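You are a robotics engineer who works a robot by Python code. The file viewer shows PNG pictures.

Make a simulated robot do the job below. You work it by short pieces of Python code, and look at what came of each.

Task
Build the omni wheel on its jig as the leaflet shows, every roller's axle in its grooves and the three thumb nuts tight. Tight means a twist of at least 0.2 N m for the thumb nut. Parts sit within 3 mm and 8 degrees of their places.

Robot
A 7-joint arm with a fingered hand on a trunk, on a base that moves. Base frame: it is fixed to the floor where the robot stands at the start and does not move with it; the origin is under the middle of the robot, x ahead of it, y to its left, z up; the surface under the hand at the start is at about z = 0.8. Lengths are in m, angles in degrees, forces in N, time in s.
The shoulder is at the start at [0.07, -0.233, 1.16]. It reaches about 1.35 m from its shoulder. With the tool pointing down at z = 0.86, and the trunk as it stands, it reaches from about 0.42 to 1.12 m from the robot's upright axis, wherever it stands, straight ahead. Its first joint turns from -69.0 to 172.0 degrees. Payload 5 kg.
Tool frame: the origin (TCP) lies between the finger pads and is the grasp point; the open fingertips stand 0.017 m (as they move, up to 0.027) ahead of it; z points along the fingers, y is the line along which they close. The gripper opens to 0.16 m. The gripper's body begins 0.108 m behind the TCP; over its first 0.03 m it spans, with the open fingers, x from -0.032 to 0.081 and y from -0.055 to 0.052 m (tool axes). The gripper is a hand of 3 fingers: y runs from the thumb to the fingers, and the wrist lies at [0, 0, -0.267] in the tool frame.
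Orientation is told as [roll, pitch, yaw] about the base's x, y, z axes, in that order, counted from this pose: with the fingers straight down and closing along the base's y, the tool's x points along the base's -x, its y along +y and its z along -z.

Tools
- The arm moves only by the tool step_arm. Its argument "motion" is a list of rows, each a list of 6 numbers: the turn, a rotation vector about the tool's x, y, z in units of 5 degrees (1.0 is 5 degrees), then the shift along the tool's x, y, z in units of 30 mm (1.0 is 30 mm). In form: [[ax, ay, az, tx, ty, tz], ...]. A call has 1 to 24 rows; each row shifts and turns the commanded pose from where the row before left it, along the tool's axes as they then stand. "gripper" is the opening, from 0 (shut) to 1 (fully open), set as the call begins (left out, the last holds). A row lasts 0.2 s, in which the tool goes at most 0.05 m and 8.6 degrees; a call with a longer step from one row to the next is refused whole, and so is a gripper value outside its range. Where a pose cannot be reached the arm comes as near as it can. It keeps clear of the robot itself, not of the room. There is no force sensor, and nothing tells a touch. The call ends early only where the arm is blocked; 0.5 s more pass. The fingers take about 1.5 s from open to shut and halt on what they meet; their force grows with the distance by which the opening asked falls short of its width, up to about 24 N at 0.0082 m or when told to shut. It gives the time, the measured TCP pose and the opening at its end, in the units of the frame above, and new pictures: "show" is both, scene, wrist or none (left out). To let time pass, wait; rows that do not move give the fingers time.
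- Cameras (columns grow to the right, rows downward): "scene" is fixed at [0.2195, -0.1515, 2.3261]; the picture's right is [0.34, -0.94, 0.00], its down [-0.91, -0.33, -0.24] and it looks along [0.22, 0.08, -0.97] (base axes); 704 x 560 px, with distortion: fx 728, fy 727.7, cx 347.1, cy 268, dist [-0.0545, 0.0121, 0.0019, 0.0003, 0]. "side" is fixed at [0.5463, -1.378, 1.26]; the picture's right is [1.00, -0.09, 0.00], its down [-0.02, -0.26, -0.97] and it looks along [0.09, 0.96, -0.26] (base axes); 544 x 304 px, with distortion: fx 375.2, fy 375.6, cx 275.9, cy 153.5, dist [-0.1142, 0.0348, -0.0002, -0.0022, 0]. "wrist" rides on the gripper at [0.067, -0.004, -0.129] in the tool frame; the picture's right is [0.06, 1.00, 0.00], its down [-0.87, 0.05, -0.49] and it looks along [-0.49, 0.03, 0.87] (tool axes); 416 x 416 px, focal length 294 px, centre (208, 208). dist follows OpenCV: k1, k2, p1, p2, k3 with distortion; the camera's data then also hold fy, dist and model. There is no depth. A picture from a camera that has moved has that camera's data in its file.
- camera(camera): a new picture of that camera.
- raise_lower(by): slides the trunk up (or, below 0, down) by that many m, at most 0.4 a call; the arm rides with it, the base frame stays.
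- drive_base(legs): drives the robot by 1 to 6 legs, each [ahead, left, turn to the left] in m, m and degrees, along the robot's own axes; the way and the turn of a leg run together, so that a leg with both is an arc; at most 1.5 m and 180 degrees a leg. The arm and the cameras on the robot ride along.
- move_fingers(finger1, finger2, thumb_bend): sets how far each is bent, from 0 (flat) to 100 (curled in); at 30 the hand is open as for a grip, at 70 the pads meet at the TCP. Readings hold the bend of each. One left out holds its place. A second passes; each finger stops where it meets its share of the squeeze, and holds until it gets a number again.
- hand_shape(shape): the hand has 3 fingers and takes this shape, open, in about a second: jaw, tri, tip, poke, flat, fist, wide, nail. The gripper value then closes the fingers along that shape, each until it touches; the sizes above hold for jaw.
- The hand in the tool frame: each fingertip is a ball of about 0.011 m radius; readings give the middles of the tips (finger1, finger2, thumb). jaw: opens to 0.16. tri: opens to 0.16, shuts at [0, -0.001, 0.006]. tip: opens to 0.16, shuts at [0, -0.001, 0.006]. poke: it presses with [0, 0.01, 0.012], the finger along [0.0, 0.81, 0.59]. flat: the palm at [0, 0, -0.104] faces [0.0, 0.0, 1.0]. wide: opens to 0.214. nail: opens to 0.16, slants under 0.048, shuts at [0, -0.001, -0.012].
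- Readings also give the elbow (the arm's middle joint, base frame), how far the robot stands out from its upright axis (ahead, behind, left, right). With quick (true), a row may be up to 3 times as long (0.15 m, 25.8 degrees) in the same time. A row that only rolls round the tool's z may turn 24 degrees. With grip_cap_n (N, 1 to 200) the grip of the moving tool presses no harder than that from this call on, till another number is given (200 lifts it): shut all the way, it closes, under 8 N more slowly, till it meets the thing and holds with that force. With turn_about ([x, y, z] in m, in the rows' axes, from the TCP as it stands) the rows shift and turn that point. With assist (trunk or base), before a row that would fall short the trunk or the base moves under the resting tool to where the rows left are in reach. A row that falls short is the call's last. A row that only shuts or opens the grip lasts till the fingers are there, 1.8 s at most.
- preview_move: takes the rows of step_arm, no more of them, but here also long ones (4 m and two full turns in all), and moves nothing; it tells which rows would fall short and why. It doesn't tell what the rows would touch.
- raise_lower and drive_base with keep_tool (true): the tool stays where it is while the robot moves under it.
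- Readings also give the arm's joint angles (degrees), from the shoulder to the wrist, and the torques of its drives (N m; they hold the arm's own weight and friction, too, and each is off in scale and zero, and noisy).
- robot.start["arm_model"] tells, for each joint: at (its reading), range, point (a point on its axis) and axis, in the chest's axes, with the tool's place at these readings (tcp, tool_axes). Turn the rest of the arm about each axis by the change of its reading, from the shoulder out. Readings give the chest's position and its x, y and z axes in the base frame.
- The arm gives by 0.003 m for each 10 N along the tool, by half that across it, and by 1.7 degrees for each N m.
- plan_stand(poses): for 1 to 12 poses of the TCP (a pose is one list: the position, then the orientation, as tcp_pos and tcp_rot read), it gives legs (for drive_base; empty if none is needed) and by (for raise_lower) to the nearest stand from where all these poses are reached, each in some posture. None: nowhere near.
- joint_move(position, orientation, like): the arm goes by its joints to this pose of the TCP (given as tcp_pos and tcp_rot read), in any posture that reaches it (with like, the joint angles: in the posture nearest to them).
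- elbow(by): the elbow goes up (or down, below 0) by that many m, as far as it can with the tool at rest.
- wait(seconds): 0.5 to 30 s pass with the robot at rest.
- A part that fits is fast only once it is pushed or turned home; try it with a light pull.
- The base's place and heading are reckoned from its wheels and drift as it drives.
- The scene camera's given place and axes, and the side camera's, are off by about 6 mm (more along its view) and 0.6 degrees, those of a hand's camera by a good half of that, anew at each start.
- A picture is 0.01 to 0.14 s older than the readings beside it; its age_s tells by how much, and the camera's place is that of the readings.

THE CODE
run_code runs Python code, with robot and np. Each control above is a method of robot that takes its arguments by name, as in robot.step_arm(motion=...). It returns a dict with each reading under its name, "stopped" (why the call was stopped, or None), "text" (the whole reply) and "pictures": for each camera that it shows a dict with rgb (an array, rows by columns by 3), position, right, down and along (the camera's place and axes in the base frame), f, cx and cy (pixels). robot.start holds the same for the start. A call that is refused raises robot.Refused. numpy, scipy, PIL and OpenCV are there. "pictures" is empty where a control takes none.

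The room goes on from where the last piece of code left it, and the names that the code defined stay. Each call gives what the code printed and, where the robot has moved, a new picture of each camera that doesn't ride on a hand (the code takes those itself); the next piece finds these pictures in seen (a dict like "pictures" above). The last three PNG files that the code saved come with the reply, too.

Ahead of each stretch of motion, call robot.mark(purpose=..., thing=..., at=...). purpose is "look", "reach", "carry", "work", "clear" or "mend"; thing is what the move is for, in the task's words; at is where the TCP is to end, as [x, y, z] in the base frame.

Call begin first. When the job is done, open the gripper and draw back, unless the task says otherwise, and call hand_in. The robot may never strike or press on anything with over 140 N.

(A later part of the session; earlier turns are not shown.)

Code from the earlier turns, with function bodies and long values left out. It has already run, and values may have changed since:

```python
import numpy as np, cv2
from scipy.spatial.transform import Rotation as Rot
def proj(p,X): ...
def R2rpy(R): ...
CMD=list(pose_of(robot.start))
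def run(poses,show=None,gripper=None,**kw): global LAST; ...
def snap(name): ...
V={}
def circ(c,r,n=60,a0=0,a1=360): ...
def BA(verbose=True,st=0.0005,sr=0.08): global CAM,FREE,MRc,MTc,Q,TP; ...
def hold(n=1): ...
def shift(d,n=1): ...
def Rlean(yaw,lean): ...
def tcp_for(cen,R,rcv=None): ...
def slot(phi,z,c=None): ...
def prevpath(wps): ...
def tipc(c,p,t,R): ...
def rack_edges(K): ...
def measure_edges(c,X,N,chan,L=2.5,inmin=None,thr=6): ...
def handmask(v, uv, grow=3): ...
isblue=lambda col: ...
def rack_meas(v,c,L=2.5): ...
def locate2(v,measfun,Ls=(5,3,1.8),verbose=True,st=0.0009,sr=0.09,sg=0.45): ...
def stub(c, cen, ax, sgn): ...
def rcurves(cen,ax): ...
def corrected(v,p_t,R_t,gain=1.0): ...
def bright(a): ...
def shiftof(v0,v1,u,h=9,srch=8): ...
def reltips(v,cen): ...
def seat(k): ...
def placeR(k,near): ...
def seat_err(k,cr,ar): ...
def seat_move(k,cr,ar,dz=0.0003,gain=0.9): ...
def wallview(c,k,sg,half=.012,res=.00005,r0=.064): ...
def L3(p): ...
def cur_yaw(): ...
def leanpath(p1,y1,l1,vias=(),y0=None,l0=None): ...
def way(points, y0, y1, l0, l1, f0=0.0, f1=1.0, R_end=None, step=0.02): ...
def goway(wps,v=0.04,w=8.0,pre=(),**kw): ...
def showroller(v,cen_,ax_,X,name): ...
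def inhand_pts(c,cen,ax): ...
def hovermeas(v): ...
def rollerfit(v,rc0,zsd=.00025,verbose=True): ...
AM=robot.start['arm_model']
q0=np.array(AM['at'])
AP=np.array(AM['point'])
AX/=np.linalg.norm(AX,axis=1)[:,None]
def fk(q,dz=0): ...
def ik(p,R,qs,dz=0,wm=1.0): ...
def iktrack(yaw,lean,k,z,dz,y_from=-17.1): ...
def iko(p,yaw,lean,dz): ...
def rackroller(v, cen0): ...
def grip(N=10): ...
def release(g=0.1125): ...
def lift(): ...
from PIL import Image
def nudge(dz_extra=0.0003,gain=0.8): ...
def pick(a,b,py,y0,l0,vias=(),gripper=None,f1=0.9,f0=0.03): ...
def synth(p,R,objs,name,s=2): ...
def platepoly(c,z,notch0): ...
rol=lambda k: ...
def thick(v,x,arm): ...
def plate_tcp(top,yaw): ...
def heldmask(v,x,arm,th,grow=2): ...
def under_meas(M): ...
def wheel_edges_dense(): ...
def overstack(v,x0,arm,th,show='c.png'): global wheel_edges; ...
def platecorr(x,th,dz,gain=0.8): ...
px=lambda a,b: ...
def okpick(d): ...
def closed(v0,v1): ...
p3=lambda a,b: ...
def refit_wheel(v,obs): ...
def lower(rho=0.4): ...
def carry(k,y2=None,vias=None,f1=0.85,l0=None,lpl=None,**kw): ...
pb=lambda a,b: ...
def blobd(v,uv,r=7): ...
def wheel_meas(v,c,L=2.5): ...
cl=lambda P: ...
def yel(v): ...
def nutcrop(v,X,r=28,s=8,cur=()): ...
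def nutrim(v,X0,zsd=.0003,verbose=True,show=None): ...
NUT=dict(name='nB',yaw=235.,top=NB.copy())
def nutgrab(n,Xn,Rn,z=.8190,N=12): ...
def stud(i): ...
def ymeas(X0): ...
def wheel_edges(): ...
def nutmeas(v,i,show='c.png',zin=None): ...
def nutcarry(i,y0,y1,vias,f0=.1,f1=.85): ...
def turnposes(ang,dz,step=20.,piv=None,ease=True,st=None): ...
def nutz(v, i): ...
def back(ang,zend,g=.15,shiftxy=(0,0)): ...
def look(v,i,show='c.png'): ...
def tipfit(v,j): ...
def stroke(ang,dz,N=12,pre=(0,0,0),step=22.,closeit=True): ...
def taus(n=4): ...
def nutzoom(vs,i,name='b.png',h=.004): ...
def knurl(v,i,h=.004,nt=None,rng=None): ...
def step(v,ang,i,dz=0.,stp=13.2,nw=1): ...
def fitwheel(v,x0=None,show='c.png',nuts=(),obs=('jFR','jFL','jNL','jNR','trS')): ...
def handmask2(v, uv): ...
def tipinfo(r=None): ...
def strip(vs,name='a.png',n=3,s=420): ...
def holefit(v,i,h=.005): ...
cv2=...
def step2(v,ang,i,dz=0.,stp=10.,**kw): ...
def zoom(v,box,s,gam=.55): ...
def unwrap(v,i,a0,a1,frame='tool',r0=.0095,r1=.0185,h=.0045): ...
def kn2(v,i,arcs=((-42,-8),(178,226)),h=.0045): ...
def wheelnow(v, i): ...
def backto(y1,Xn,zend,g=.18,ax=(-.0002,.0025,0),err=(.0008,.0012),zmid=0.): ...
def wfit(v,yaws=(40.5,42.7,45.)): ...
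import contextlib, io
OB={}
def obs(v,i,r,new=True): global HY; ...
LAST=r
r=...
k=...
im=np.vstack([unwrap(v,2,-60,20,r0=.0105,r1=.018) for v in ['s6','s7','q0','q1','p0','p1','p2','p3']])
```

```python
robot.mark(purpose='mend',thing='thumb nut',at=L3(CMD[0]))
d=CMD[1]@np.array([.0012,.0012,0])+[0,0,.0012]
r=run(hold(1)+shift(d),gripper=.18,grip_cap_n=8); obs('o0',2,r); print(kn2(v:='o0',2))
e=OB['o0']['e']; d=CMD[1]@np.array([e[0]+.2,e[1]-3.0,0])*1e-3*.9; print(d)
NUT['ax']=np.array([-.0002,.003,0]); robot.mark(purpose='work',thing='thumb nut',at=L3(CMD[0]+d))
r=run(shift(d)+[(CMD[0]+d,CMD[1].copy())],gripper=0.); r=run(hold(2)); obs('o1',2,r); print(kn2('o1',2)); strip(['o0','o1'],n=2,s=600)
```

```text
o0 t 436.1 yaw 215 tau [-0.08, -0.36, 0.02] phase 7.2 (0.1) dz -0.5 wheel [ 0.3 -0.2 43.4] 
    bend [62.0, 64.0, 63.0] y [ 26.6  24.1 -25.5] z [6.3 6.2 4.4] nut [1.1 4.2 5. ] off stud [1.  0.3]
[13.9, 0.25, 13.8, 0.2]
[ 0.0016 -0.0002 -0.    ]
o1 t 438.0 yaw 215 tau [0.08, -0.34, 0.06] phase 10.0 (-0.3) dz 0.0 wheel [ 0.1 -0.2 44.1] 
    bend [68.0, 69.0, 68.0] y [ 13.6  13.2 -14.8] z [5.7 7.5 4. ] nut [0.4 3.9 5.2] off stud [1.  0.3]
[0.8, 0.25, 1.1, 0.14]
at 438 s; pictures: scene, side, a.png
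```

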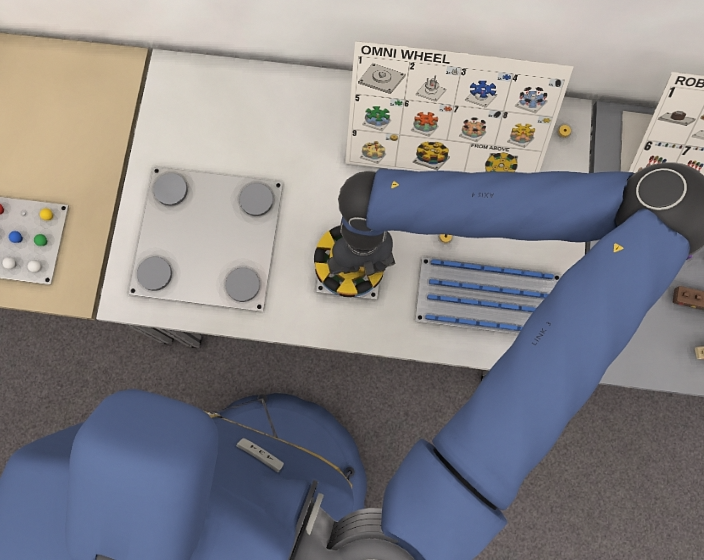

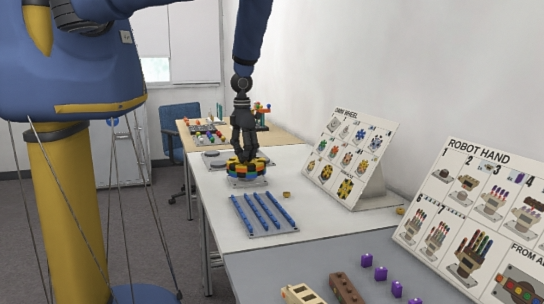

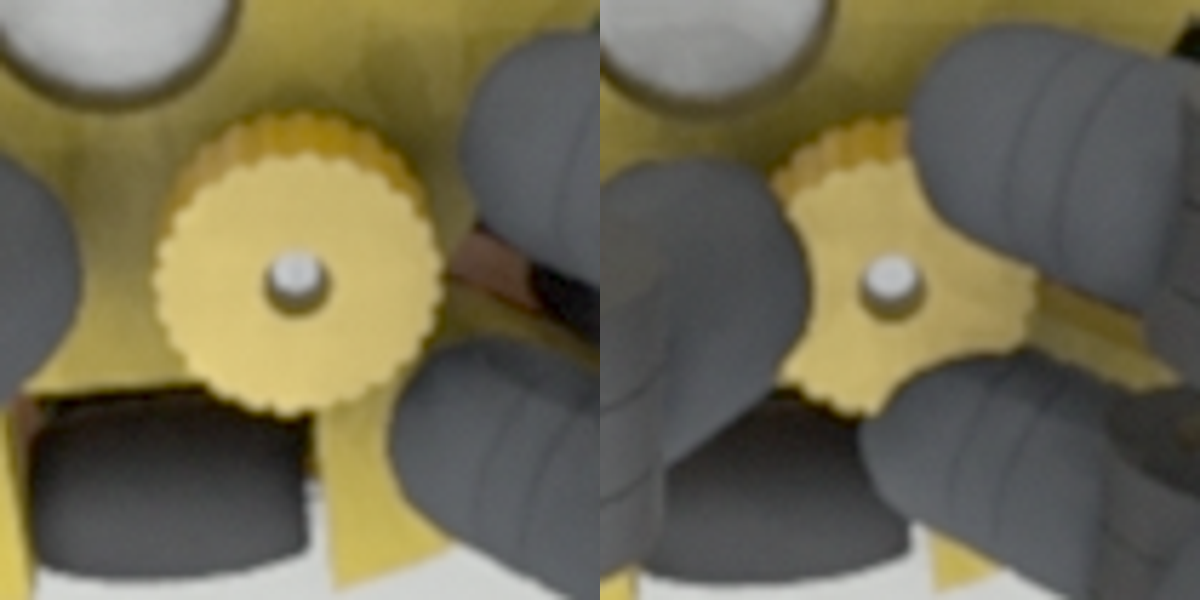

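```python
def twist(pre,i,n,ang=-20.,stp=10.,k0=0,dz=0.):
    ph0=None
    for k in range(k0,k0+n):
        if LAST['joint angles'][6]-ang>166: break
        r=run(turnposes(ang,dz,stp,ease=False)); NUT['yaw']+=ang; v=pre+str(k); snap(v)
        with contextlib.redirect_stdout(io.StringIO()): obs(v,i,r,False)
        o=OB[v]; kk=kn2(v,i,arcs=((-38,-8),(182,222))); print(v,r['time_s'],'yaw',NUT['yaw'],'tau',r['joint torques'][4:],'tool phase',kk,'wheel',o['x'][3:].round(1),'dz',round((r['tcp_pos'][2]-CMD[0][2])*1000,1),'y',o['tips'][:,1],'z',o['tips'][:,2],'nut',o['e'].round(1))
        if np.hypot(*o['x'][3:5])>1.8 or o['tips'][:2,1].min()<7 or abs(r['joint torques'][6])>.25: break
    return k
k=twist('m',2,6)
strip(['m%d'%j for j in range(k+1)],n=3)
```

```text
m0 438.9 yaw 195.0 tau [-0.5, -0.58, 0.06] tool phase [4.0, 0.32, 6.3, 0.12] wheel [ 0.3  0.  44.2] dz -1.2 y [ 13.7   9.2 -13.8] z [6.  5.6 4.8] nut [0.9 4.2 4.6]
m1 440.0 yaw 175.0 tau [-0.8, -0.83, 0.17] tool phase [6.9, 0.27, 6.7, 0.07] wheel [ 1.   1.  40.1] dz -0.1 y [ 15.4   9.2 -13.8] z [7.1 5.6 4.8] nut [1.1 5.8 4.7]
m2 442.7 yaw 155.0 tau [-1.38, -1.72, -0.04] tool phase [6.5, 0.3, 6.1, 0.11] wheel [ 0.5 -0.  42.7] dz -0.1 y [ 14.6   5.6 -12.8] z [5.8 4.2 3.9] nut [1.6 4.7 4.9]
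at 443 s; pictures: scene, side, a.png
```

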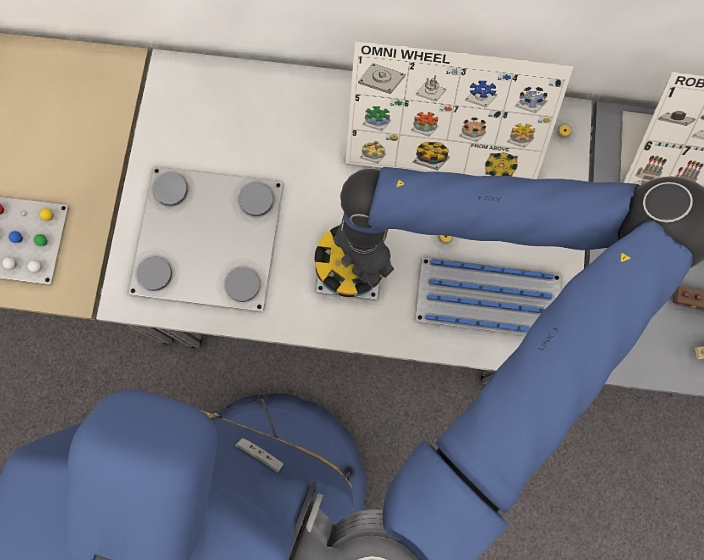

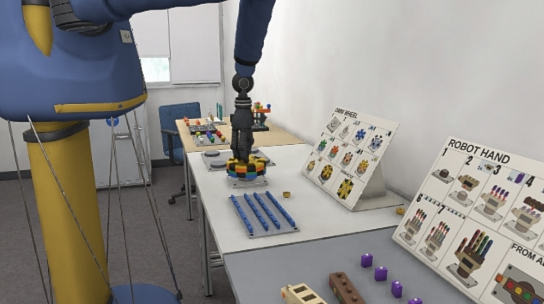

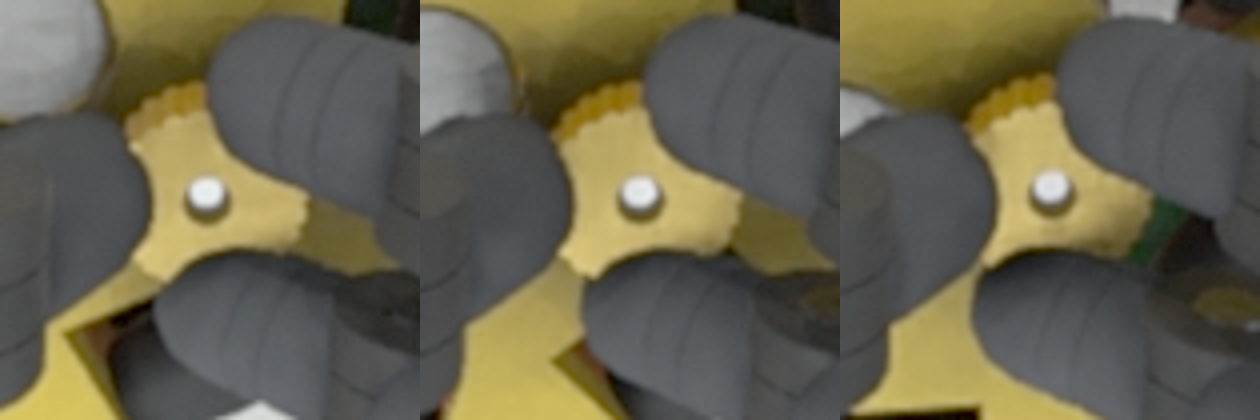

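```python
def balls(v,tips,i=2,s=8,box=(170,135,275,245)):
    c=CAM[v]; t,R=TP[v]; a=(255*(V[v]['rgb']/255.)**.55).astype(np.uint8); M=np.array([[s,0,-s*box[0]],[0,s,-s*box[1]]],float)
    im=cv2.warpAffine(a,M,((box[2]-box[0])*s,(box[3]-box[1])*s),flags=cv2.INTER_CUBIC); Xn=OB[v]['Xn']
    def dr(P,col): cv2.polylines(im,[(proj(c,P)@M[:,:2].T+M[:,2]).astype(np.int32)],True,col,1)
    dr(circ(Xn,.013),(255,0,0)); dr(circ(Xn-[0,0,.01],.013),(255,128,0))
    for p in tips:
        C=t+R@(np.array(p)*1e-3); d=C-c['position']; d/=np.linalg.norm(d); e1=np.cross(d,[0,0,1.]); e1/=np.linalg.norm(e1); e2=np.cross(d,e1); A=np.linspace(0,2*np.pi,60)[:,None]
        dr(C+.011*(np.cos(A)*e1+np.sin(A)*e2),(0,255,0)); h=C[2]-Xn[2]; dr(circ(np.r_[C[:2],Xn[2]],np.sqrt(.011**2-h*h)),(0,128,255)); print(round(h*1000,1),end=' ')
    print(); return im
Image.fromarray(np.hstack([balls(v,OB[v]['tips']) for v in ('o0','o1')])).save('a.png')
Image.fromarray(np.hstack([balls(v,OB[v]['tips']) for v in ('s2','m2')])).save('b.png')
sd=robot.camera(camera='side')['pictures']['side']['rgb']; Image.fromarray(sd[125:190,210:285]).resize((1200,1040),Image.BICUBIC).save('c.png')
```

```text
-1.3 -1.2 0.6 
-0.4 -2.2 1.2 
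-1.8 -0.2 1.5 
-1.0 0.7 1.0
at 443 s; pictures: a.png, b.png, c.png
```

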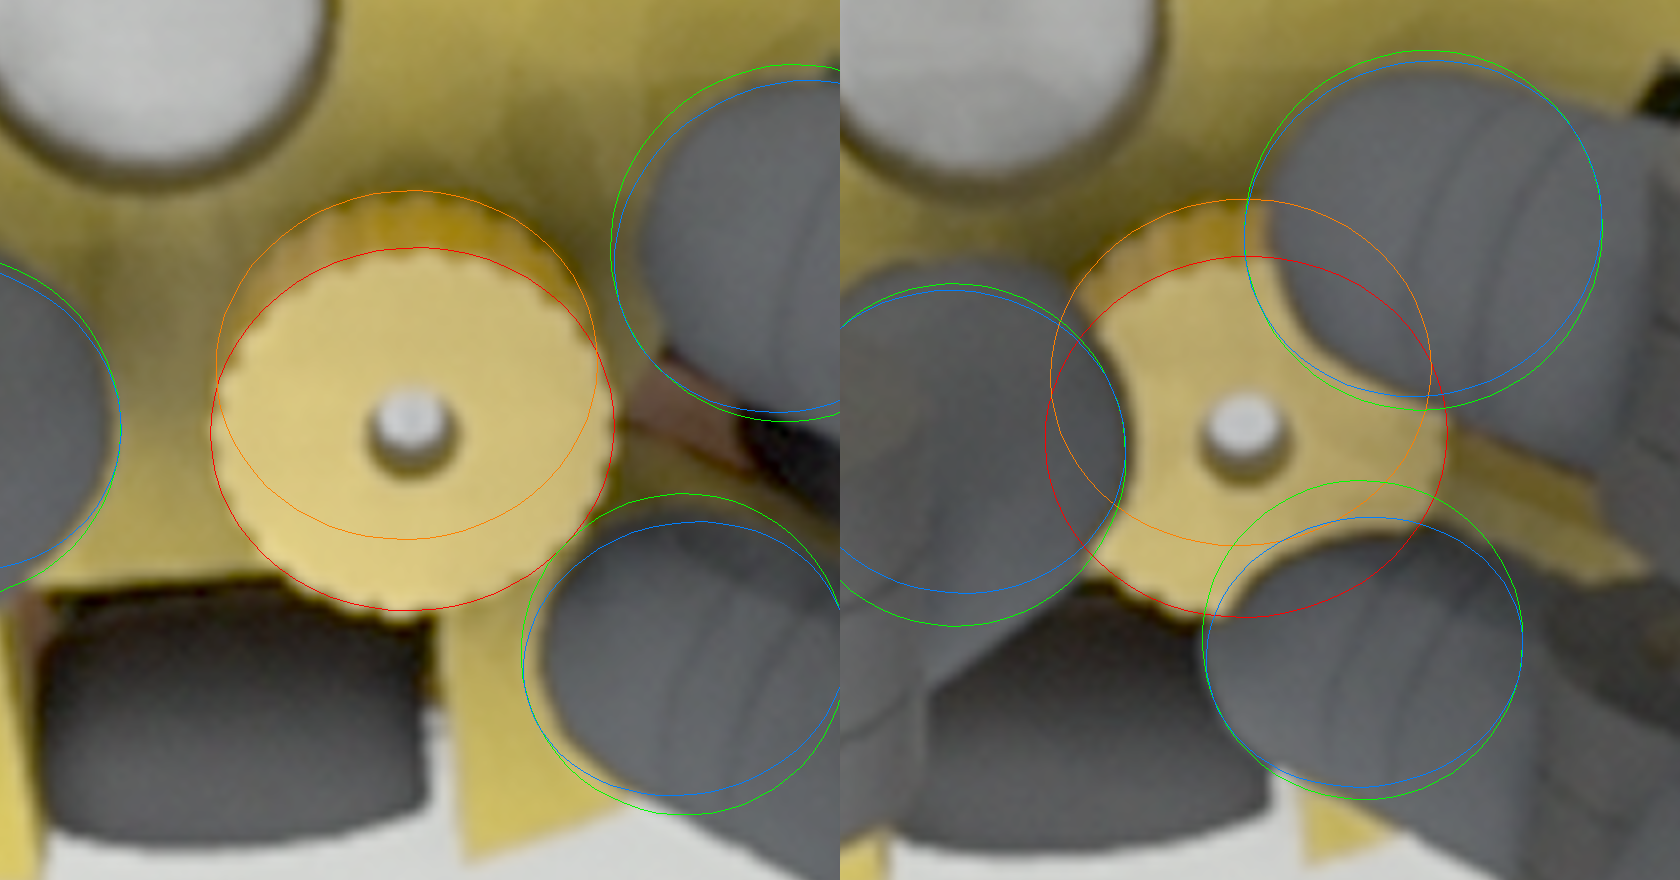

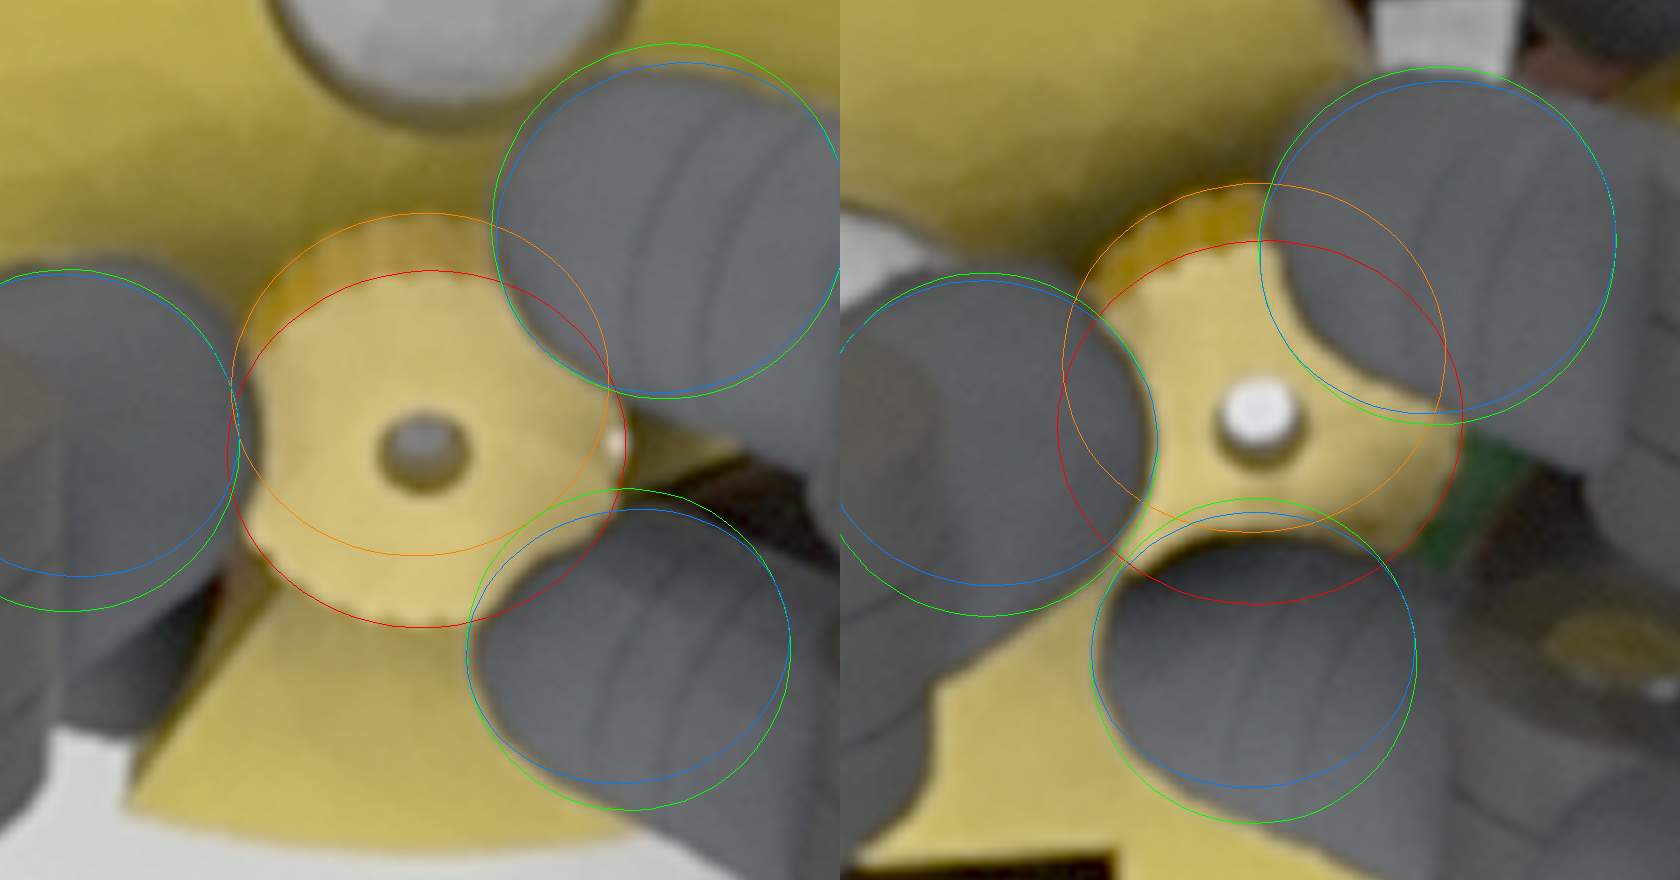

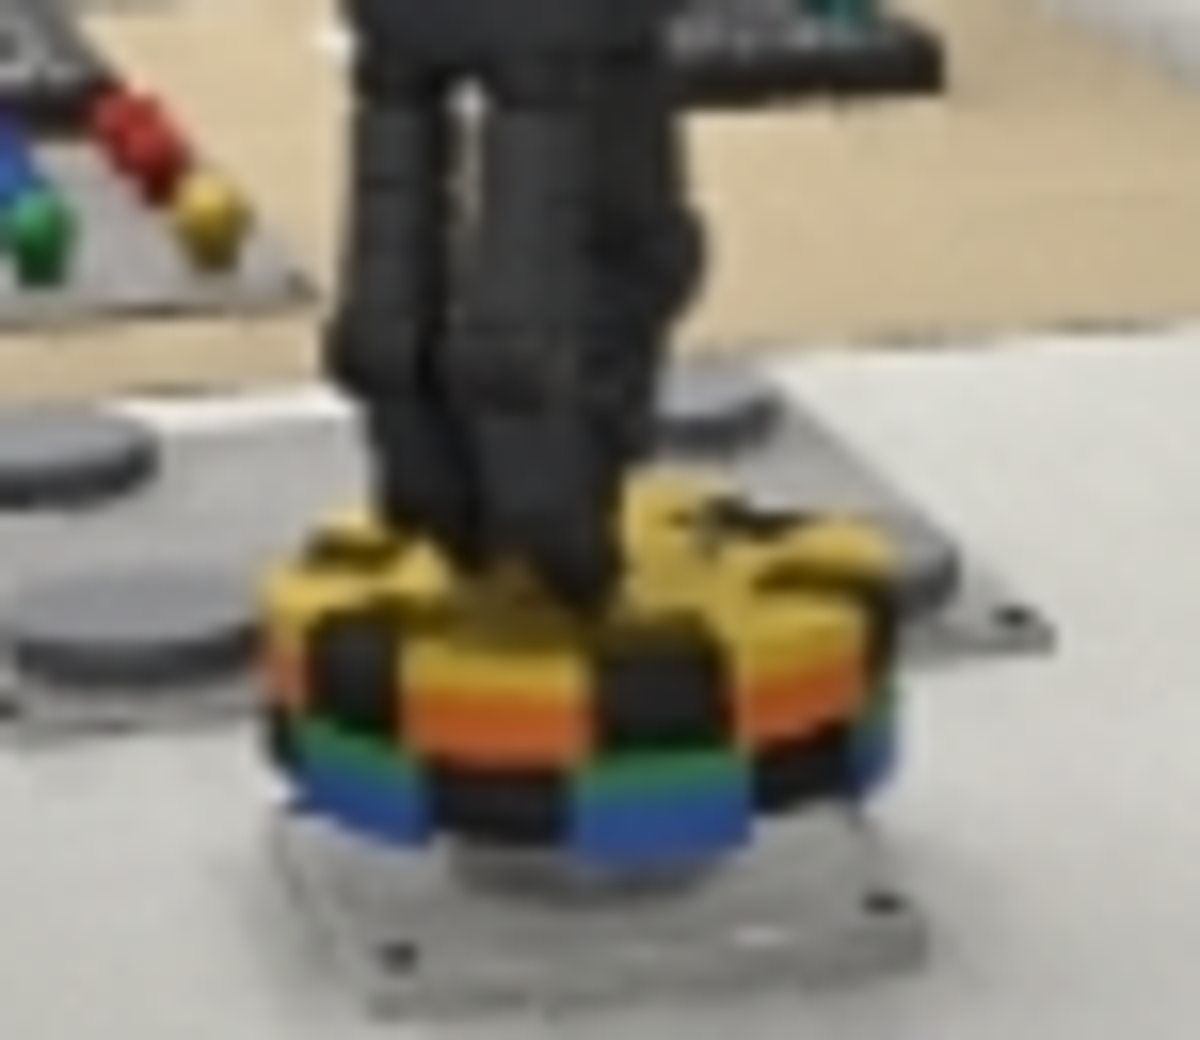

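```python
def regrip(v,i,N,want=(-.5,3.0),dz=0.,g=.165,openit=True):
    if openit: r=run(hold(1),gripper=g,grip_cap_n=N); obs(v+'a',i,r)
    e=OB[v+'a']['e']; d=CMD[1]@np.array([e[0]-want[0],e[1]-want[1],0])*1e-3*.9+[0,0,dz]
    NUT['ax']=np.array([want[0],want[1],0])*1e-3; robot.mark(purpose='work',thing='thumb nut',at=L3(CMD[0]+d))
    r=run(shift(d)+[(CMD[0]+d,CMD[1].copy())]*2,gripper=0.,grip_cap_n=N); r=run(hold(1)); obs(v+'b',i,r); print('   tool phase',kn2(v+'b',i,arcs=((-38,-8),(182,222))),'w',r['grip_width'])
robot.mark(purpose='mend',thing='thumb nut',at=L3(CMD[0]))
regrip('l',2,5,dz=.0003)
k=twist('l',2,5)
strip(['lb']+['l%d'%j for j in range(k+1)],n=3)
```

```text
la t 444.2 yaw 155.0 tau [-0.11, 0.22, 0.07] phase 15.0 (0.4) dz 0.7 wheel [ 0.3 -0.2 44.3] 
    bend [64.0, 60.0, 62.0] y [ 23.   28.4 -28. ] z [6.2 7.9 4.7] nut [-0.6  3.8  5.1] off stud [ 0.5 -0.9]
lb t 446.6 yaw 155.0 tau [0.15, 0.29, -0.1] phase 11.9 (-0.1) dz -1.7 wheel [ 0.2  0.  45.3] 
    bend [69.0, 69.0, 67.0] y [ 14.3  14.1 -15.5] z [5.5 4.9 4.1] nut [-0.   2.8  5.8] off stud [ 0.  -0.7]
   tool phase [1.4, 0.18, 1.6, 0.25] w 0.012
l0 448.0 yaw 135.0 tau [-0.26, -0.24, -0.02] tool phase [12.8, 0.26, 12.8, 0.28] wheel [-0.1  0.2 44.8] dz -0.6 y [ 13.4  14.8 -17.3] z [6.6 6.2 3.3] nut [0.6 3.1 4.9]
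l1 448.9 yaw 115.0 tau [0.18, 0.32, 0.04] tool phase [9.5, 0.23, 10.2, 0.13] wheel [-0.   0.  43.5] dz 0.4 y [ 10.6  14.8 -15.6] z [5.  6.2 3.8] nut [-1.1  3.2  4.7]
l2 449.8 yaw 95.0 tau [0.09, -0.05, 0.12] tool phase [5.1, 0.25, 5.3, 0.1] wheel [ 0.4 -0.  42.5] dz 0.4 y [ 12.4  15.8 -16.4] z [5.4 6.1 4.7] nut [-1.4  3.3  5.5]
l3 450.9 yaw 75.0 tau [0.53, 0.08, 0.0] tool phase [13.5, 0.25, 12.9, 0.14] wheel [ 0.1  0.1 42.7] dz 0.2 y [  9.8  14.9 -15.2] z [4.9 5.7 4.5] nut [-1.2  4.2  5.5]
l4 451.7 yaw 55.0 tau [0.71, -0.62, -0.02] tool phase [9.9, 0.16, 10.8, 0.22] wheel [ 0.1 -0.1 41.1] dz -0.9 y [ 10.4  16.1 -15.2] z [5.  7.1 4.5] nut [-2.3  4.7  5.9]
at 452 s; pictures: scene, side, a.png
```

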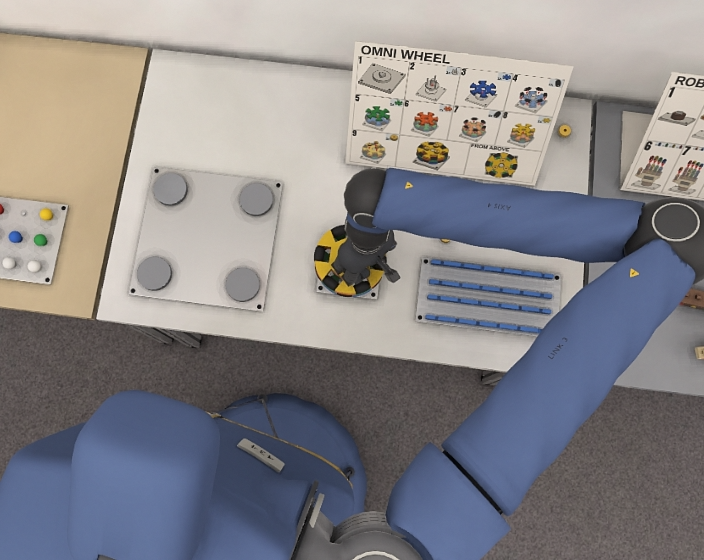

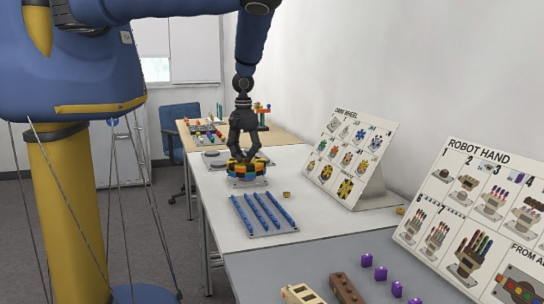

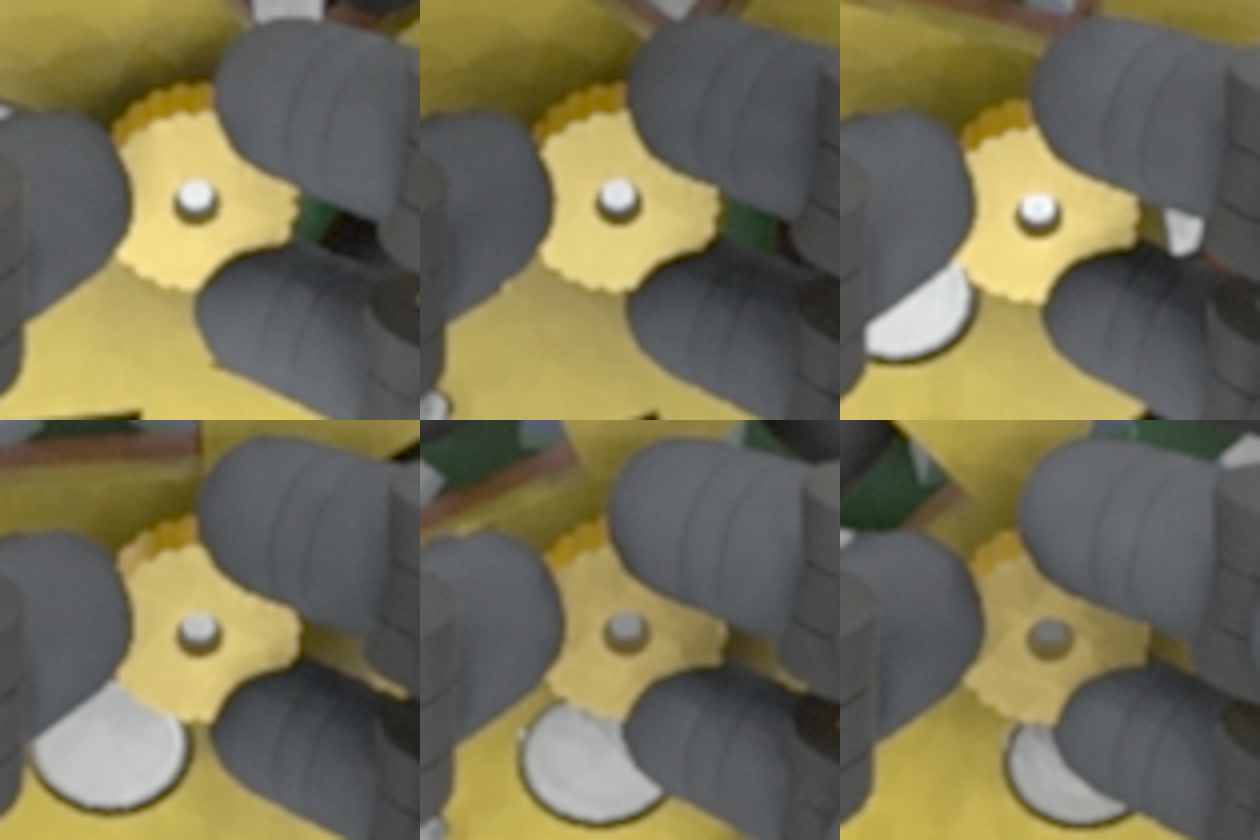

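```python
def wristJ(q):
    R=np.eye(3); t=np.zeros(3); A=[];P=[]
    for i in range(7):
        A.append(R@AX[i]); P.append(R@AP[i]+t); Ri=Rot.from_rotvec(AX[i]*np.radians(q[i]-q0[i])).as_matrix(); t=t+R@(AP[i]-Ri@AP[i]); R=R@Ri
    u,_,vt=np.linalg.svd(np.array(AM['tool_axes']).T); Rt=R@(u@vt); tcp=R@np.array(AM['tcp'])+t; pn=tcp+Rt@[0,.003,.005]
    return np.array([Rt.T@np.cross(A[j],pn-P[j]) for j in (4,5)]),np.array([Rt.T@A[j] for j in (4,5)])
rows=[]
for v in OB:
    if v in('s0',): continue
    J,A=wristJ(V[v]['joint angles']); o=OB[v]; tau=np.array(o['tau'][4:6])
    F=np.linalg.solve(J[:,:2],tau-[.1,.12])   # force of the hand on the nut, tool axes
    e=o['e'][:2]+[.5,-1.0]; pen=[];n=[]
    for p,r_ in zip(o['tips'],(10.3,10.3,11)):
        d=np.r_[e-p[:2]]; L=np.linalg.norm(d); h=max(0,o['e'][2]-p[2]); D=np.hypot(L-13,h); pen.append(max(0,r_-D)); n.append(d/L*(L-13)/D)
    S=(np.array(pen)[:,None]*np.array(n)).sum(0); rows.append((F,S)); print(v,'F',F.round(1),'sum pen*n',S.round(1),'pen',np.round(pen,1),'tau7',o['tau'][6])
F=np.array([a for a,b in rows]); S=np.array([b for a,b in rows]); print('k',(F*S).sum(0)/(S*S).sum(0),[np.corrcoef(F[:,j],S[:,j])[0,1] for j in (0,1)])
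```

```text
s2 F [-0.7 -1.8] sum pen*n [-0.  -0.7] pen [1.6 1.7 1.7] tau7 0.02
s3 F [ 0.1 -0.1] sum pen*n [0.  0.5] pen [1.8 1.9 3.2] tau7 0.01
s4 F [ 0.7 -1.3] sum pen*n [ 2.  -0.2] pen [2.2 3.8 3.8] tau7 0.05
s5 F [ 0.8 -0.1] sum pen*n [ 0.2 -0.6] pen [5.1 4.9 5.2] tau7 0.04
s6 F [ 0.8 -0.5] sum pen*n [ 0.7 -0.3] pen [3.9 4.2 4.6] tau7 -0.03
s7 F [1.9 0.3] sum pen*n [ 2.1 -1.8] pen [3.7 5.1 3.7] tau7 -0.08
q0 F [3.7 2.4] sum pen*n [-1.6  2.2] pen [6.4 3.9 6. ] tau7 -0.13
q1 F [6.6 7.7] sum pen*n [0.7 2.5] pen [3.9 4.3 4.7] tau7 0.1
p0 F [2.5 1.5] sum pen*n [-0.   3.3] pen [5.2 4.2 6.3] tau7 -0.01
p1 F [4.2 2.9] sum pen*n [0.  1.7] pen [4.8 3.9 4.6] tau7 0.07
p2 F [2.8 1.9] sum pen*n [-0.4  3. ] pen [5.1 3.6 5.7] tau7 -0.05
p3 F [2.2 2.5] sum pen*n [0.4 3.3] pen [5.8 4.2 6.1] tau7 -0.06
o0 F [1.3 1.3] sum pen*n [0. 0.] pen [0 0 0] tau7 0.02
o1 F [1.5 0.8] sum pen*n [-0.1  0.5] pen [5.3 4.2 6.1] tau7 0.06
m0 F [2.3 2. ] sum pen*n [1.5 1.1] pen [6.1 6.  6.9] tau7 0.06
m1 F [3.9 1.7] sum pen*n [ 1.8 -0.1] pen [6.1 6.3 5.3] tau7 0.17
m2 F [ 7.9 -0. ] sum pen*n [1.4 1.8] pen [6.9 5.7 7.3] tau7 -0.04
la F [-0.   0.7] sum pen*n [0. 0.] pen [0 0 0] tau7 0.07
lb F [-0.6  0.2] sum pen*n [-0.3  0.8] pen [4.2 3.7 6.3] tau7 -0.1
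l0 F [ 1.6 -0.4] sum pen*n [-2. -1.] pen [5.6 2.6 4.4] tau7 -0.02
l1 F [-0.5  0.6] sum pen*n [-2.2  0.8] pen [5.6 4.  6.1] tau7 0.04
l2 F [ 0.  -0.6] sum pen*n [-1.4  0.5] pen [4.4 3.4 5.2] tau7 0.12
l3 F [-1.2  0.3] sum pen*n [-1.6 -0. ] pen [6.  5.  5.5] tau7 0.0
l4 F [-3. -1.] sum pen*n [-1.2 -1.1] pen [5.3 5.6 4.9] tau7 -0.02
k [0.8574 0.9261] [np.float64(0.4282471991788504), np.float64(0.6287139577234042)]
at 452 s; pictures: none, as the robot has not moved
```

```python
CMD[0]=CMD[0].copy()
def twist1(v,i,ang,stp=10.,d=(0,0,0),quick=False,**kw):
    pw=turnposes(ang,0,stp,ease=False); n=len(pw); pw=[(p+np.array(d)*(j+1)/n,R) for j,(p,R) in enumerate(pw)]
    r=run(pw,quick=quick,**kw); NUT['yaw']+=ang; snap(v)
    with contextlib.redirect_stdout(io.StringIO()): obs(v,i,r,False)
    o=OB[v]; kk=kn2(v,i,arcs=((-38,-8),(182,222))); print(v,r['time_s'],'yaw',NUT['yaw'],'tau',r['joint torques'][4:],'tool phase',kk,'wheel phase',round(o['ph'],1),'wheel',o['x'][3:].round(1),'dz',round((r['tcp_pos'][2]-CMD[0][2])*1000,1),'y',o['tips'][:,1],'z',o['tips'][:,2],'nut',o['e'].round(1)); return r
twist1('k0',2,-7,d=CMD[1]@np.array([-.001,.0007,0])); twist1('k1',2,-7); twist1('k2',2,-7)
```

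```text
k0 452.4 yaw 48.0 tau [1.1, -0.84, 0.19] tool phase [2.7, 0.18, 2.1, 0.34] wheel phase 11.9 wheel [ 0.2  0.1 42.4] dz 0.8 y [ 11.2  15.  -15.5] z [5.4 5.7 3.7] nut [-0.8  3.6  5.7]
k1 453.0 yaw 41.0 tau [0.93, -0.73, 0.1] tool phase [9.1, 0.23, 10.8, 0.34] wheel phase 10.8 wheel [ 0.2  0.2 42.1] dz 1.0 y [ 10.2  14.6 -15.5] z [4.6 6.  3.7] nut [-0.5  3.8  5.5]
k2 453.7 yaw 34.0 tau [0.73, -0.32, 0.2] tool phase [2.8, 0.34, 3.1, 0.35] wheel phase 11.1 wheel [ 0.   0.2 42. ] dz -0.7 y [  9.9  14.6 -15.5] z [4.6 6.  3.7] nut [-1.2  3.9  5.2]
at 454 s; pictures: scene, side
```

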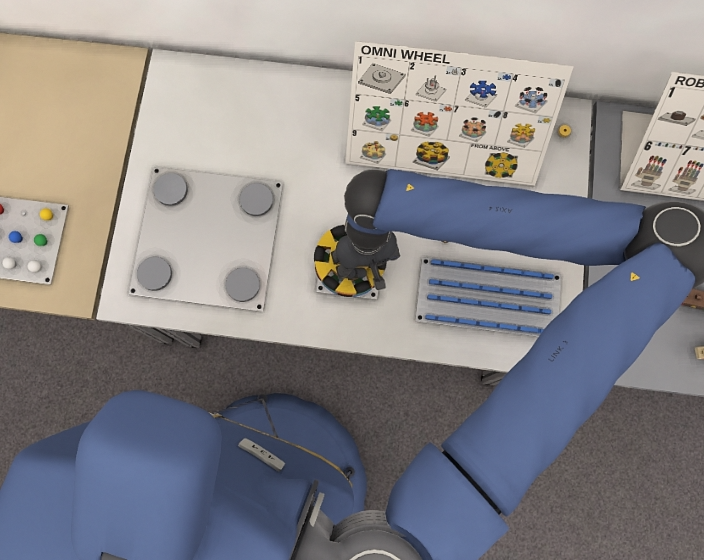

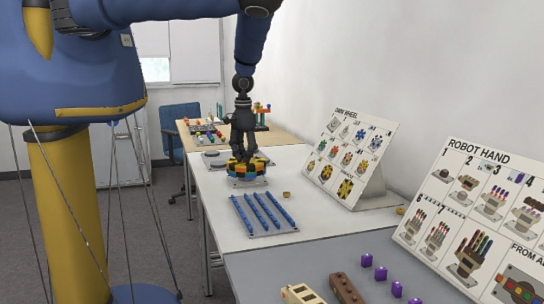

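```python
def tighten(pre,i,caps,ang=-11.,dz=-.0015,setf=True,f1=68.6):
    robot.mark(purpose='work',thing='thumb nut',at=L3(CMD[0]+[0,0,dz])); log=[]
    if setf: r=robot.move_fingers(finger1=f1,finger2=70.5,thumb_bend=70.5); print('set',r['bend'],np.array(tipinfo(r))[:,1],r['joint torques'][4:])
    for k,N in enumerate(caps):
        if LAST['joint angles'][6]-ang>168: break
        pw=turnposes(ang,dz if k==0 else 0,abs(ang),ease=False); r=run(pw,quick=True,grip_cap_n=N); NUT['yaw']+=ang; v=pre+str(k); snap(v); log.append((v,r,N,CMD[0][2],NUT['yaw']))
        T=np.array(tipinfo(r))
        if T[1,1]<7 or T[0,1]<5 or T[2,1]>-10 or np.abs(r['joint torques'][4:6]).max()>3.5: print('stop'); break
    r=run(hold(1)+shift([0,0,.002]),gripper=.18); snap(pre+'e'); log.append((pre+'e',r,0,CMD[0][2],NUT['yaw']))
    for v,r,N,z,y in log:
        with contextlib.redirect_stdout(io.StringIO()): obs(v,i,r,False)
        o=OB[v]; kk=kn2(v,i,arcs=((-38,-8),(182,222))); yy=R2rpy(TP[v][1])[2]
        print(v,r['time_s'],'N',N,'yaw',y,'tau',r['joint torques'][4:],'phase',round((kk[0]-yy+o['x'][5])%15,1),round((kk[2]-yy+o['x'][5])%15,1),'wheel',o['x'][3:].round(1),'dz',round((r['tcp_pos'][2]-z)*1000,1),'y',o['tips'][:,1],'z',o['tips'][:,2],'nut',o['e'].round(1))
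    strip([l[0] for l in log],n=4)
tighten('j',2,(8,11,14,14,17,17,20))
```

```text
set [70.0, 67.0, 70.0] [ 12.4  15.8 -14. ] [1.5, -0.17, -0.01]
j0 455.8 N 8 yaw 23.0 tau [1.02, 0.34, -0.11] phase 5.1 4.3 wheel [-0.4  0.1 41.7] dz 1.0 y [ 16.3  15.8 -14.5] z [5.9 6.4 5.2] nut [0.7 4.7 5.3]
j1 456.6 N 11 yaw 12.0 tau [1.12, -0.61, 0.07] phase 12.7 12.5 wheel [-0.1  0.1 41.7] dz 2.0 y [ 15.5  16.9 -14.5] z [6.7 7.9 5.2] nut [-0.1  4.5  6.1]
j2 457.7 N 14 yaw 1.0 tau [1.72, -2.37, 0.26] phase 8.0 7.8 wheel [ 0.1  0.  41.3] dz 2.2 y [ 15.5  18.3 -14.7] z [6.7 6.9 5.9] nut [-0.5  4.4  6.2]
j3 458.7 N 14 yaw -10.0 tau [1.73, -1.92, 0.4] phase 0.4 0.9 wheel [ 0.7 -0.3 39.8] dz 2.4 y [ 16.2  18.3 -14.7] z [6.  6.9 5.9] nut [-0.1  4.1  7. ]
j4 459.7 N 17 yaw -21.0 tau [1.94, -1.8, 0.3] phase 13.4 14.2 wheel [ 0.5 -0.  41.3] dz 2.4 y [ 16.2  18.3 -14.7] z [6.  6.9 5.9] nut [-0.3  4.2  6.6]
j5 460.4 N 17 yaw -32.0 tau [0.72, -0.89, 0.11] phase 6.1 7.3 wheel [ 0.4  0.2 42.5] dz 3.0 y [ 14.6  20.  -14.7] z [6.2 7.2 5.9] nut [-1.2  4.3  6.8]
j6 461.5 N 20 yaw -43.0 tau [1.38, -2.16, -0.13] phase 8.5 9.2 wheel [ 0.3  0.2 44.6] dz 2.8 y [ 15.7  22.1 -14.7] z [6.5 8.4 5.9] nut [-2.8  4.8  7. ]
je 463.2 N 0 yaw -43.0 tau [0.2, 0.08, 0.0] phase 1.1 2.0 wheel [ 0.1  0.1 45.3] dz -0.4 y [ 25.4  25.4 -26.3] z [6.9 5.5 4.9] nut [-2.2  3.   5.9]
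at 463 s; pictures: scene, side, a.png
```

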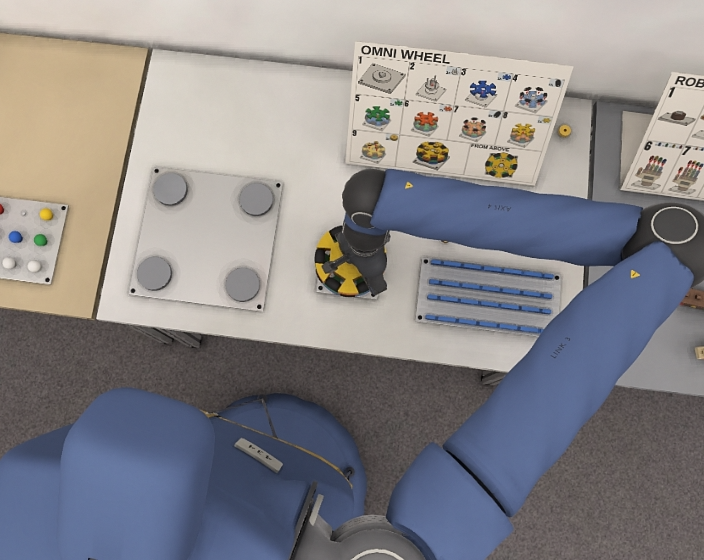

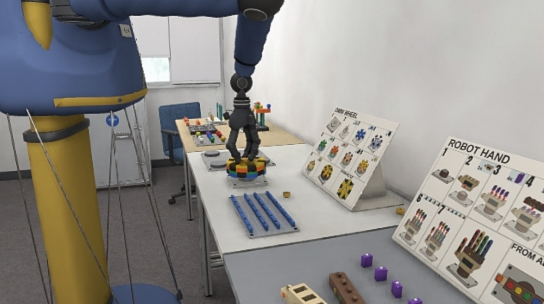

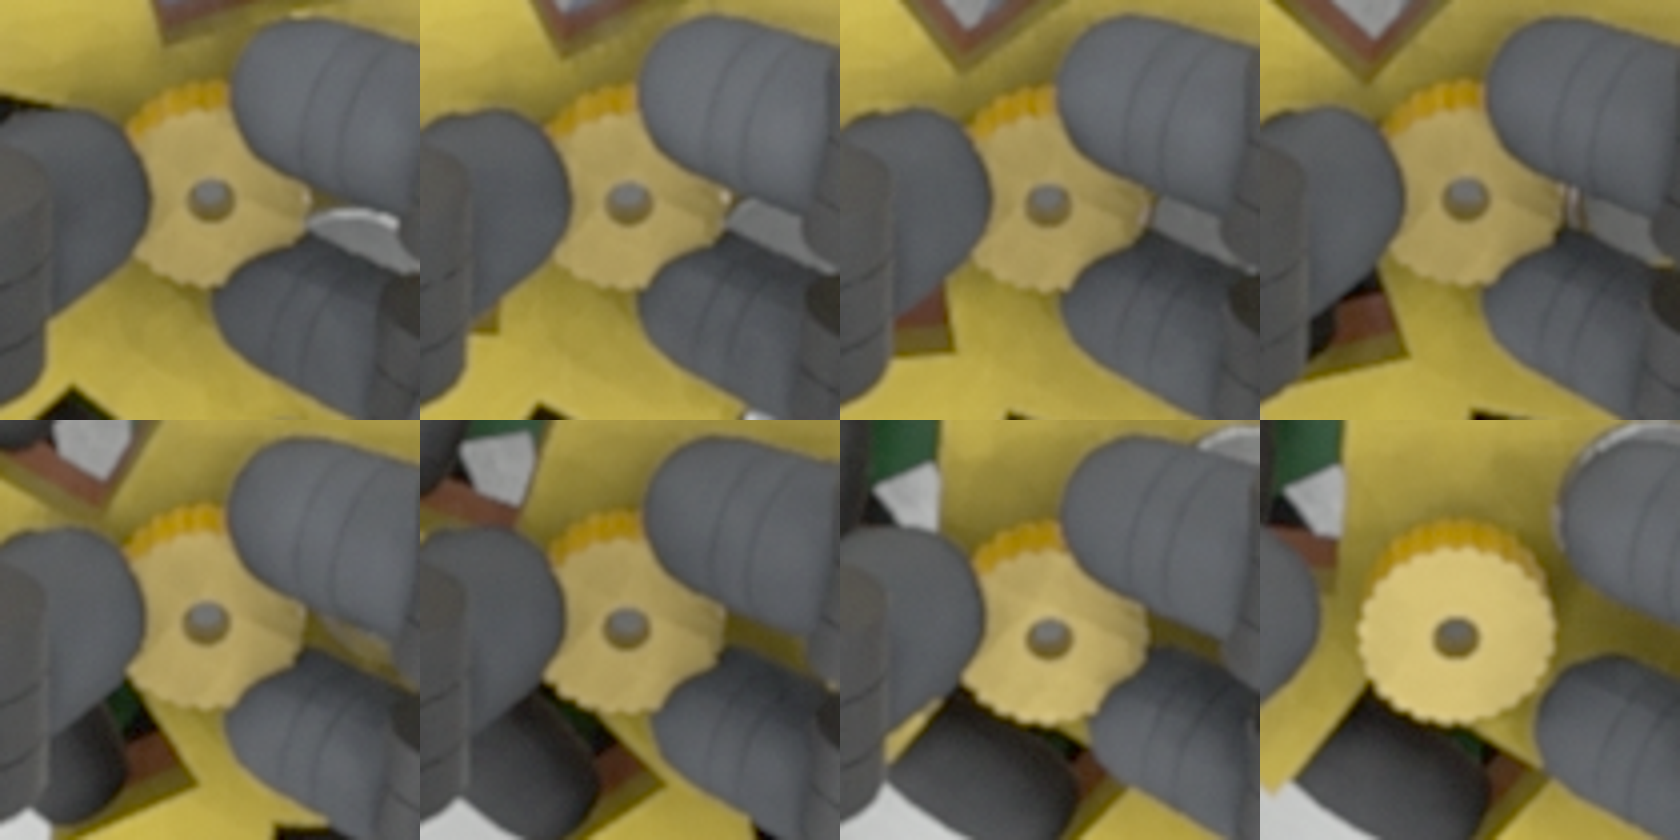

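```python
def ptab(log,i):
    prev=None
    for v,r,N,z,y in log:
        with contextlib.redirect_stdout(io.StringIO()): obs(v,i,r,False)
        o=OB[v]; kk=kn2(v,i,arcs=((-38,-8),(182,222))); yy=R2rpy(TP[v][1])[2]
        print(v,r['time_s'],'N',N,'yaw',y,'tau',r['joint torques'][4:],'phase',round((kk[0]-yy+o['x'][5])%15,1),round((kk[2]-yy+o['x'][5])%15,1),'wheel',o['x'][3:].round(1),'dz',round((r['tcp_pos'][2]-z)*1000,1),'y',o['tips'][:,1],'z',o['tips'][:,2],'nut',o['e'].round(1))
    strip([l[0] for l in log],n=4)
def turnback(v,y1,want=(-1.,3.),dz=0.,g=.18):
    # turn the open hand back about the nut, ending with the nut at 'want' in the tool frame
    e=OB[v]['e']*1e-3; ax=np.array([want[0],want[1],0])*1e-3; d=CMD[1]@np.r_[e[:2]-ax[:2],0]+[0,0,dz]
    pw=turnposes(y1-NUT['yaw'],0,20.,piv=ax); pw=[(p+d*min(1,(j+1)/2),R) for j,(p,R) in enumerate(pw)]
    robot.mark(purpose='work',thing='thumb nut',at=L3(pw[-1][0])); r=run(pw,gripper=g,quick=True); NUT['yaw']=y1; NUT['ax']=ax; return r
r=turnback('je',-8.,dz=-.0005); obs('i0',2,r)
```

```text
i0 t 464.4 yaw -8.0 tau [0.08, 0.13, 0.08] phase 1.5 (-0.6) dz 0.6 wheel [ 0.2 -0.  45.2] 
    bend [63.0, 63.0, 63.0] y [ 25.1  25.4 -26.3] z [6.2 5.5 4.9] nut [-0.3  3.1  5.7] off stud [0.1 0.8]
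at 464 s; pictures: scene, side
```

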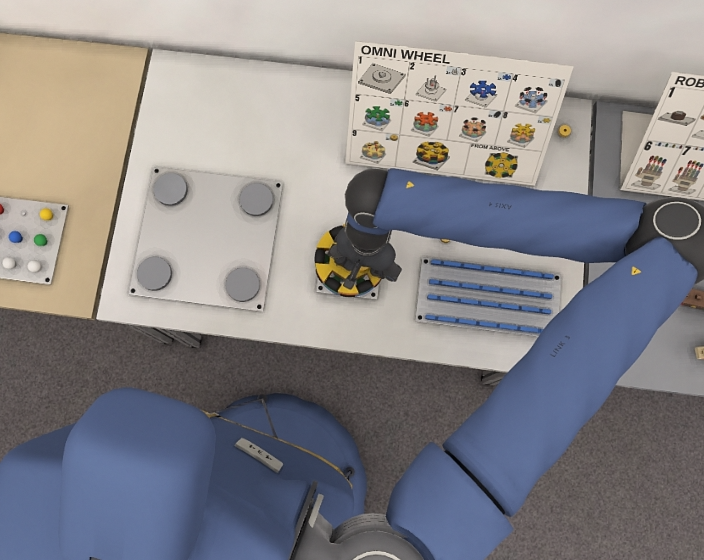

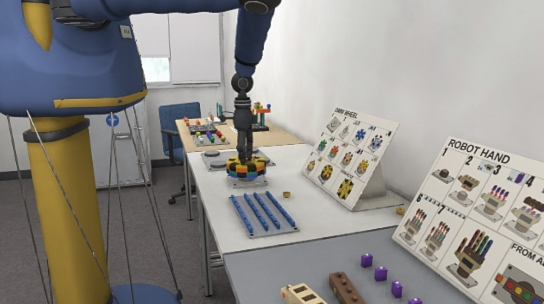

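```python
def tighten2(pre,i,caps,ang=-10.,d=(0,0,0),dz=-.001,closeit=True,stop=.28):
    log=[]; d=np.array(d); robot.mark(purpose='work',thing='thumb nut',at=L3(CMD[0]+d+[0,0,dz]))
    if closeit:
        st=(CMD[0]+d,CMD[1].copy()); r=run([st]*3,gripper=0.,grip_cap_n=6); snap(pre+'c'); log.append((pre+'c',r,6,CMD[0][2],NUT['yaw']))
    hi=0
    for k,N in enumerate(caps):
        if LAST['joint angles'][6]-ang>169: break
        pw=turnposes(ang,dz if k==0 else 0,abs(ang),ease=False); r=run(pw,quick=True,grip_cap_n=N); NUT['yaw']+=ang; v=pre+str(k); snap(v); log.append((v,r,N,CMD[0][2],NUT['yaw']))
        T=np.array(tipinfo(r)); hi+=r['joint torques'][6]>=stop
        if T[1,1]<6.5 or T[0,1]<6.5 or T[2,1]>-10 or np.abs(r['joint torques'][4:6]).max()>3.5: print('stop'); break
        if hi>=2: break
    r=run(hold(1)+shift([0,0,.002]),gripper=.18); snap(pre+'e'); log.append((pre+'e',r,0,CMD[0][2],NUT['yaw'])); ptab(log,i)
print(CMD[0])
tighten2('h',2,(12,15,15,18,18),d=CMD[1]@np.array([.0005,0,0])+[0,0,-.0005])
```

```text
[ 0.5445 -0.075   0.9021]
stop
hc 465.8 N 6 yaw -8.0 tau [0.24, 0.28, 0.02] phase 1.7 1.1 wheel [ 0.4 -0.1 45.1] dz 1.1 y [ 16.9  19.1 -19.7] z [6.4 6.1 5. ] nut [-1.   3.1  5.7]
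h0 466.5 N 12 yaw -18.0 tau [0.72, -0.4, -0.05] phase 1.8 1.6 wheel [ 0.2  0.1 44.7] dz 0.7 y [ 13.4  13.9 -15.4] z [4.9 3.8 4.3] nut [-0.4  3.   4.6]
h1 467.2 N 15 yaw -28.0 tau [0.85, -0.2, 0.06] phase 1.6 0.2 wheel [ 0.2  0.1 42.5] dz -0.4 y [ 11.2  12.8 -14.6] z [4.6 5.  4. ] nut [-0.   3.6  4.3]
h2 468.2 N 15 yaw -38.0 tau [2.18, -2.78, 0.04] phase 1.4 0.9 wheel [ 0.1  0.2 42.8] dz -0.4 y [ 11.2  11.  -14.5] z [4.6 3.5 3.6] nut [-0.3  4.4  3.8]
h3 469.3 N 18 yaw -48.0 tau [0.82, -0.91, -0.18] phase 13.1 12.0 wheel [-0.4  1.1 44.5] dz 1.7 y [  7.4  12.7 -12.6] z [4.  5.2 2.7] nut [-0.6  4.4  4. ]
h4 470.4 N 18 yaw -58.0 tau [0.53, -1.74, 0.27] phase 13.7 2.6 wheel [-0.2  0.8 44.7] dz 2.3 y [  0.7  15.4 -12.6] z [2.8 5.4 2.7] nut [-2.5  5.   5.6]
he 472.3 N 0 yaw -58.0 tau [0.11, 0.2, -0.06] phase 4.4 4.3 wheel [ 0.2 -0.1 44.9] dz 0.2 y [ 24.8  25.1 -26.7] z [5.9 5.9 5.3] nut [-1.2  2.7  6. ]
at 472 s; pictures: scene, side, a.png
```

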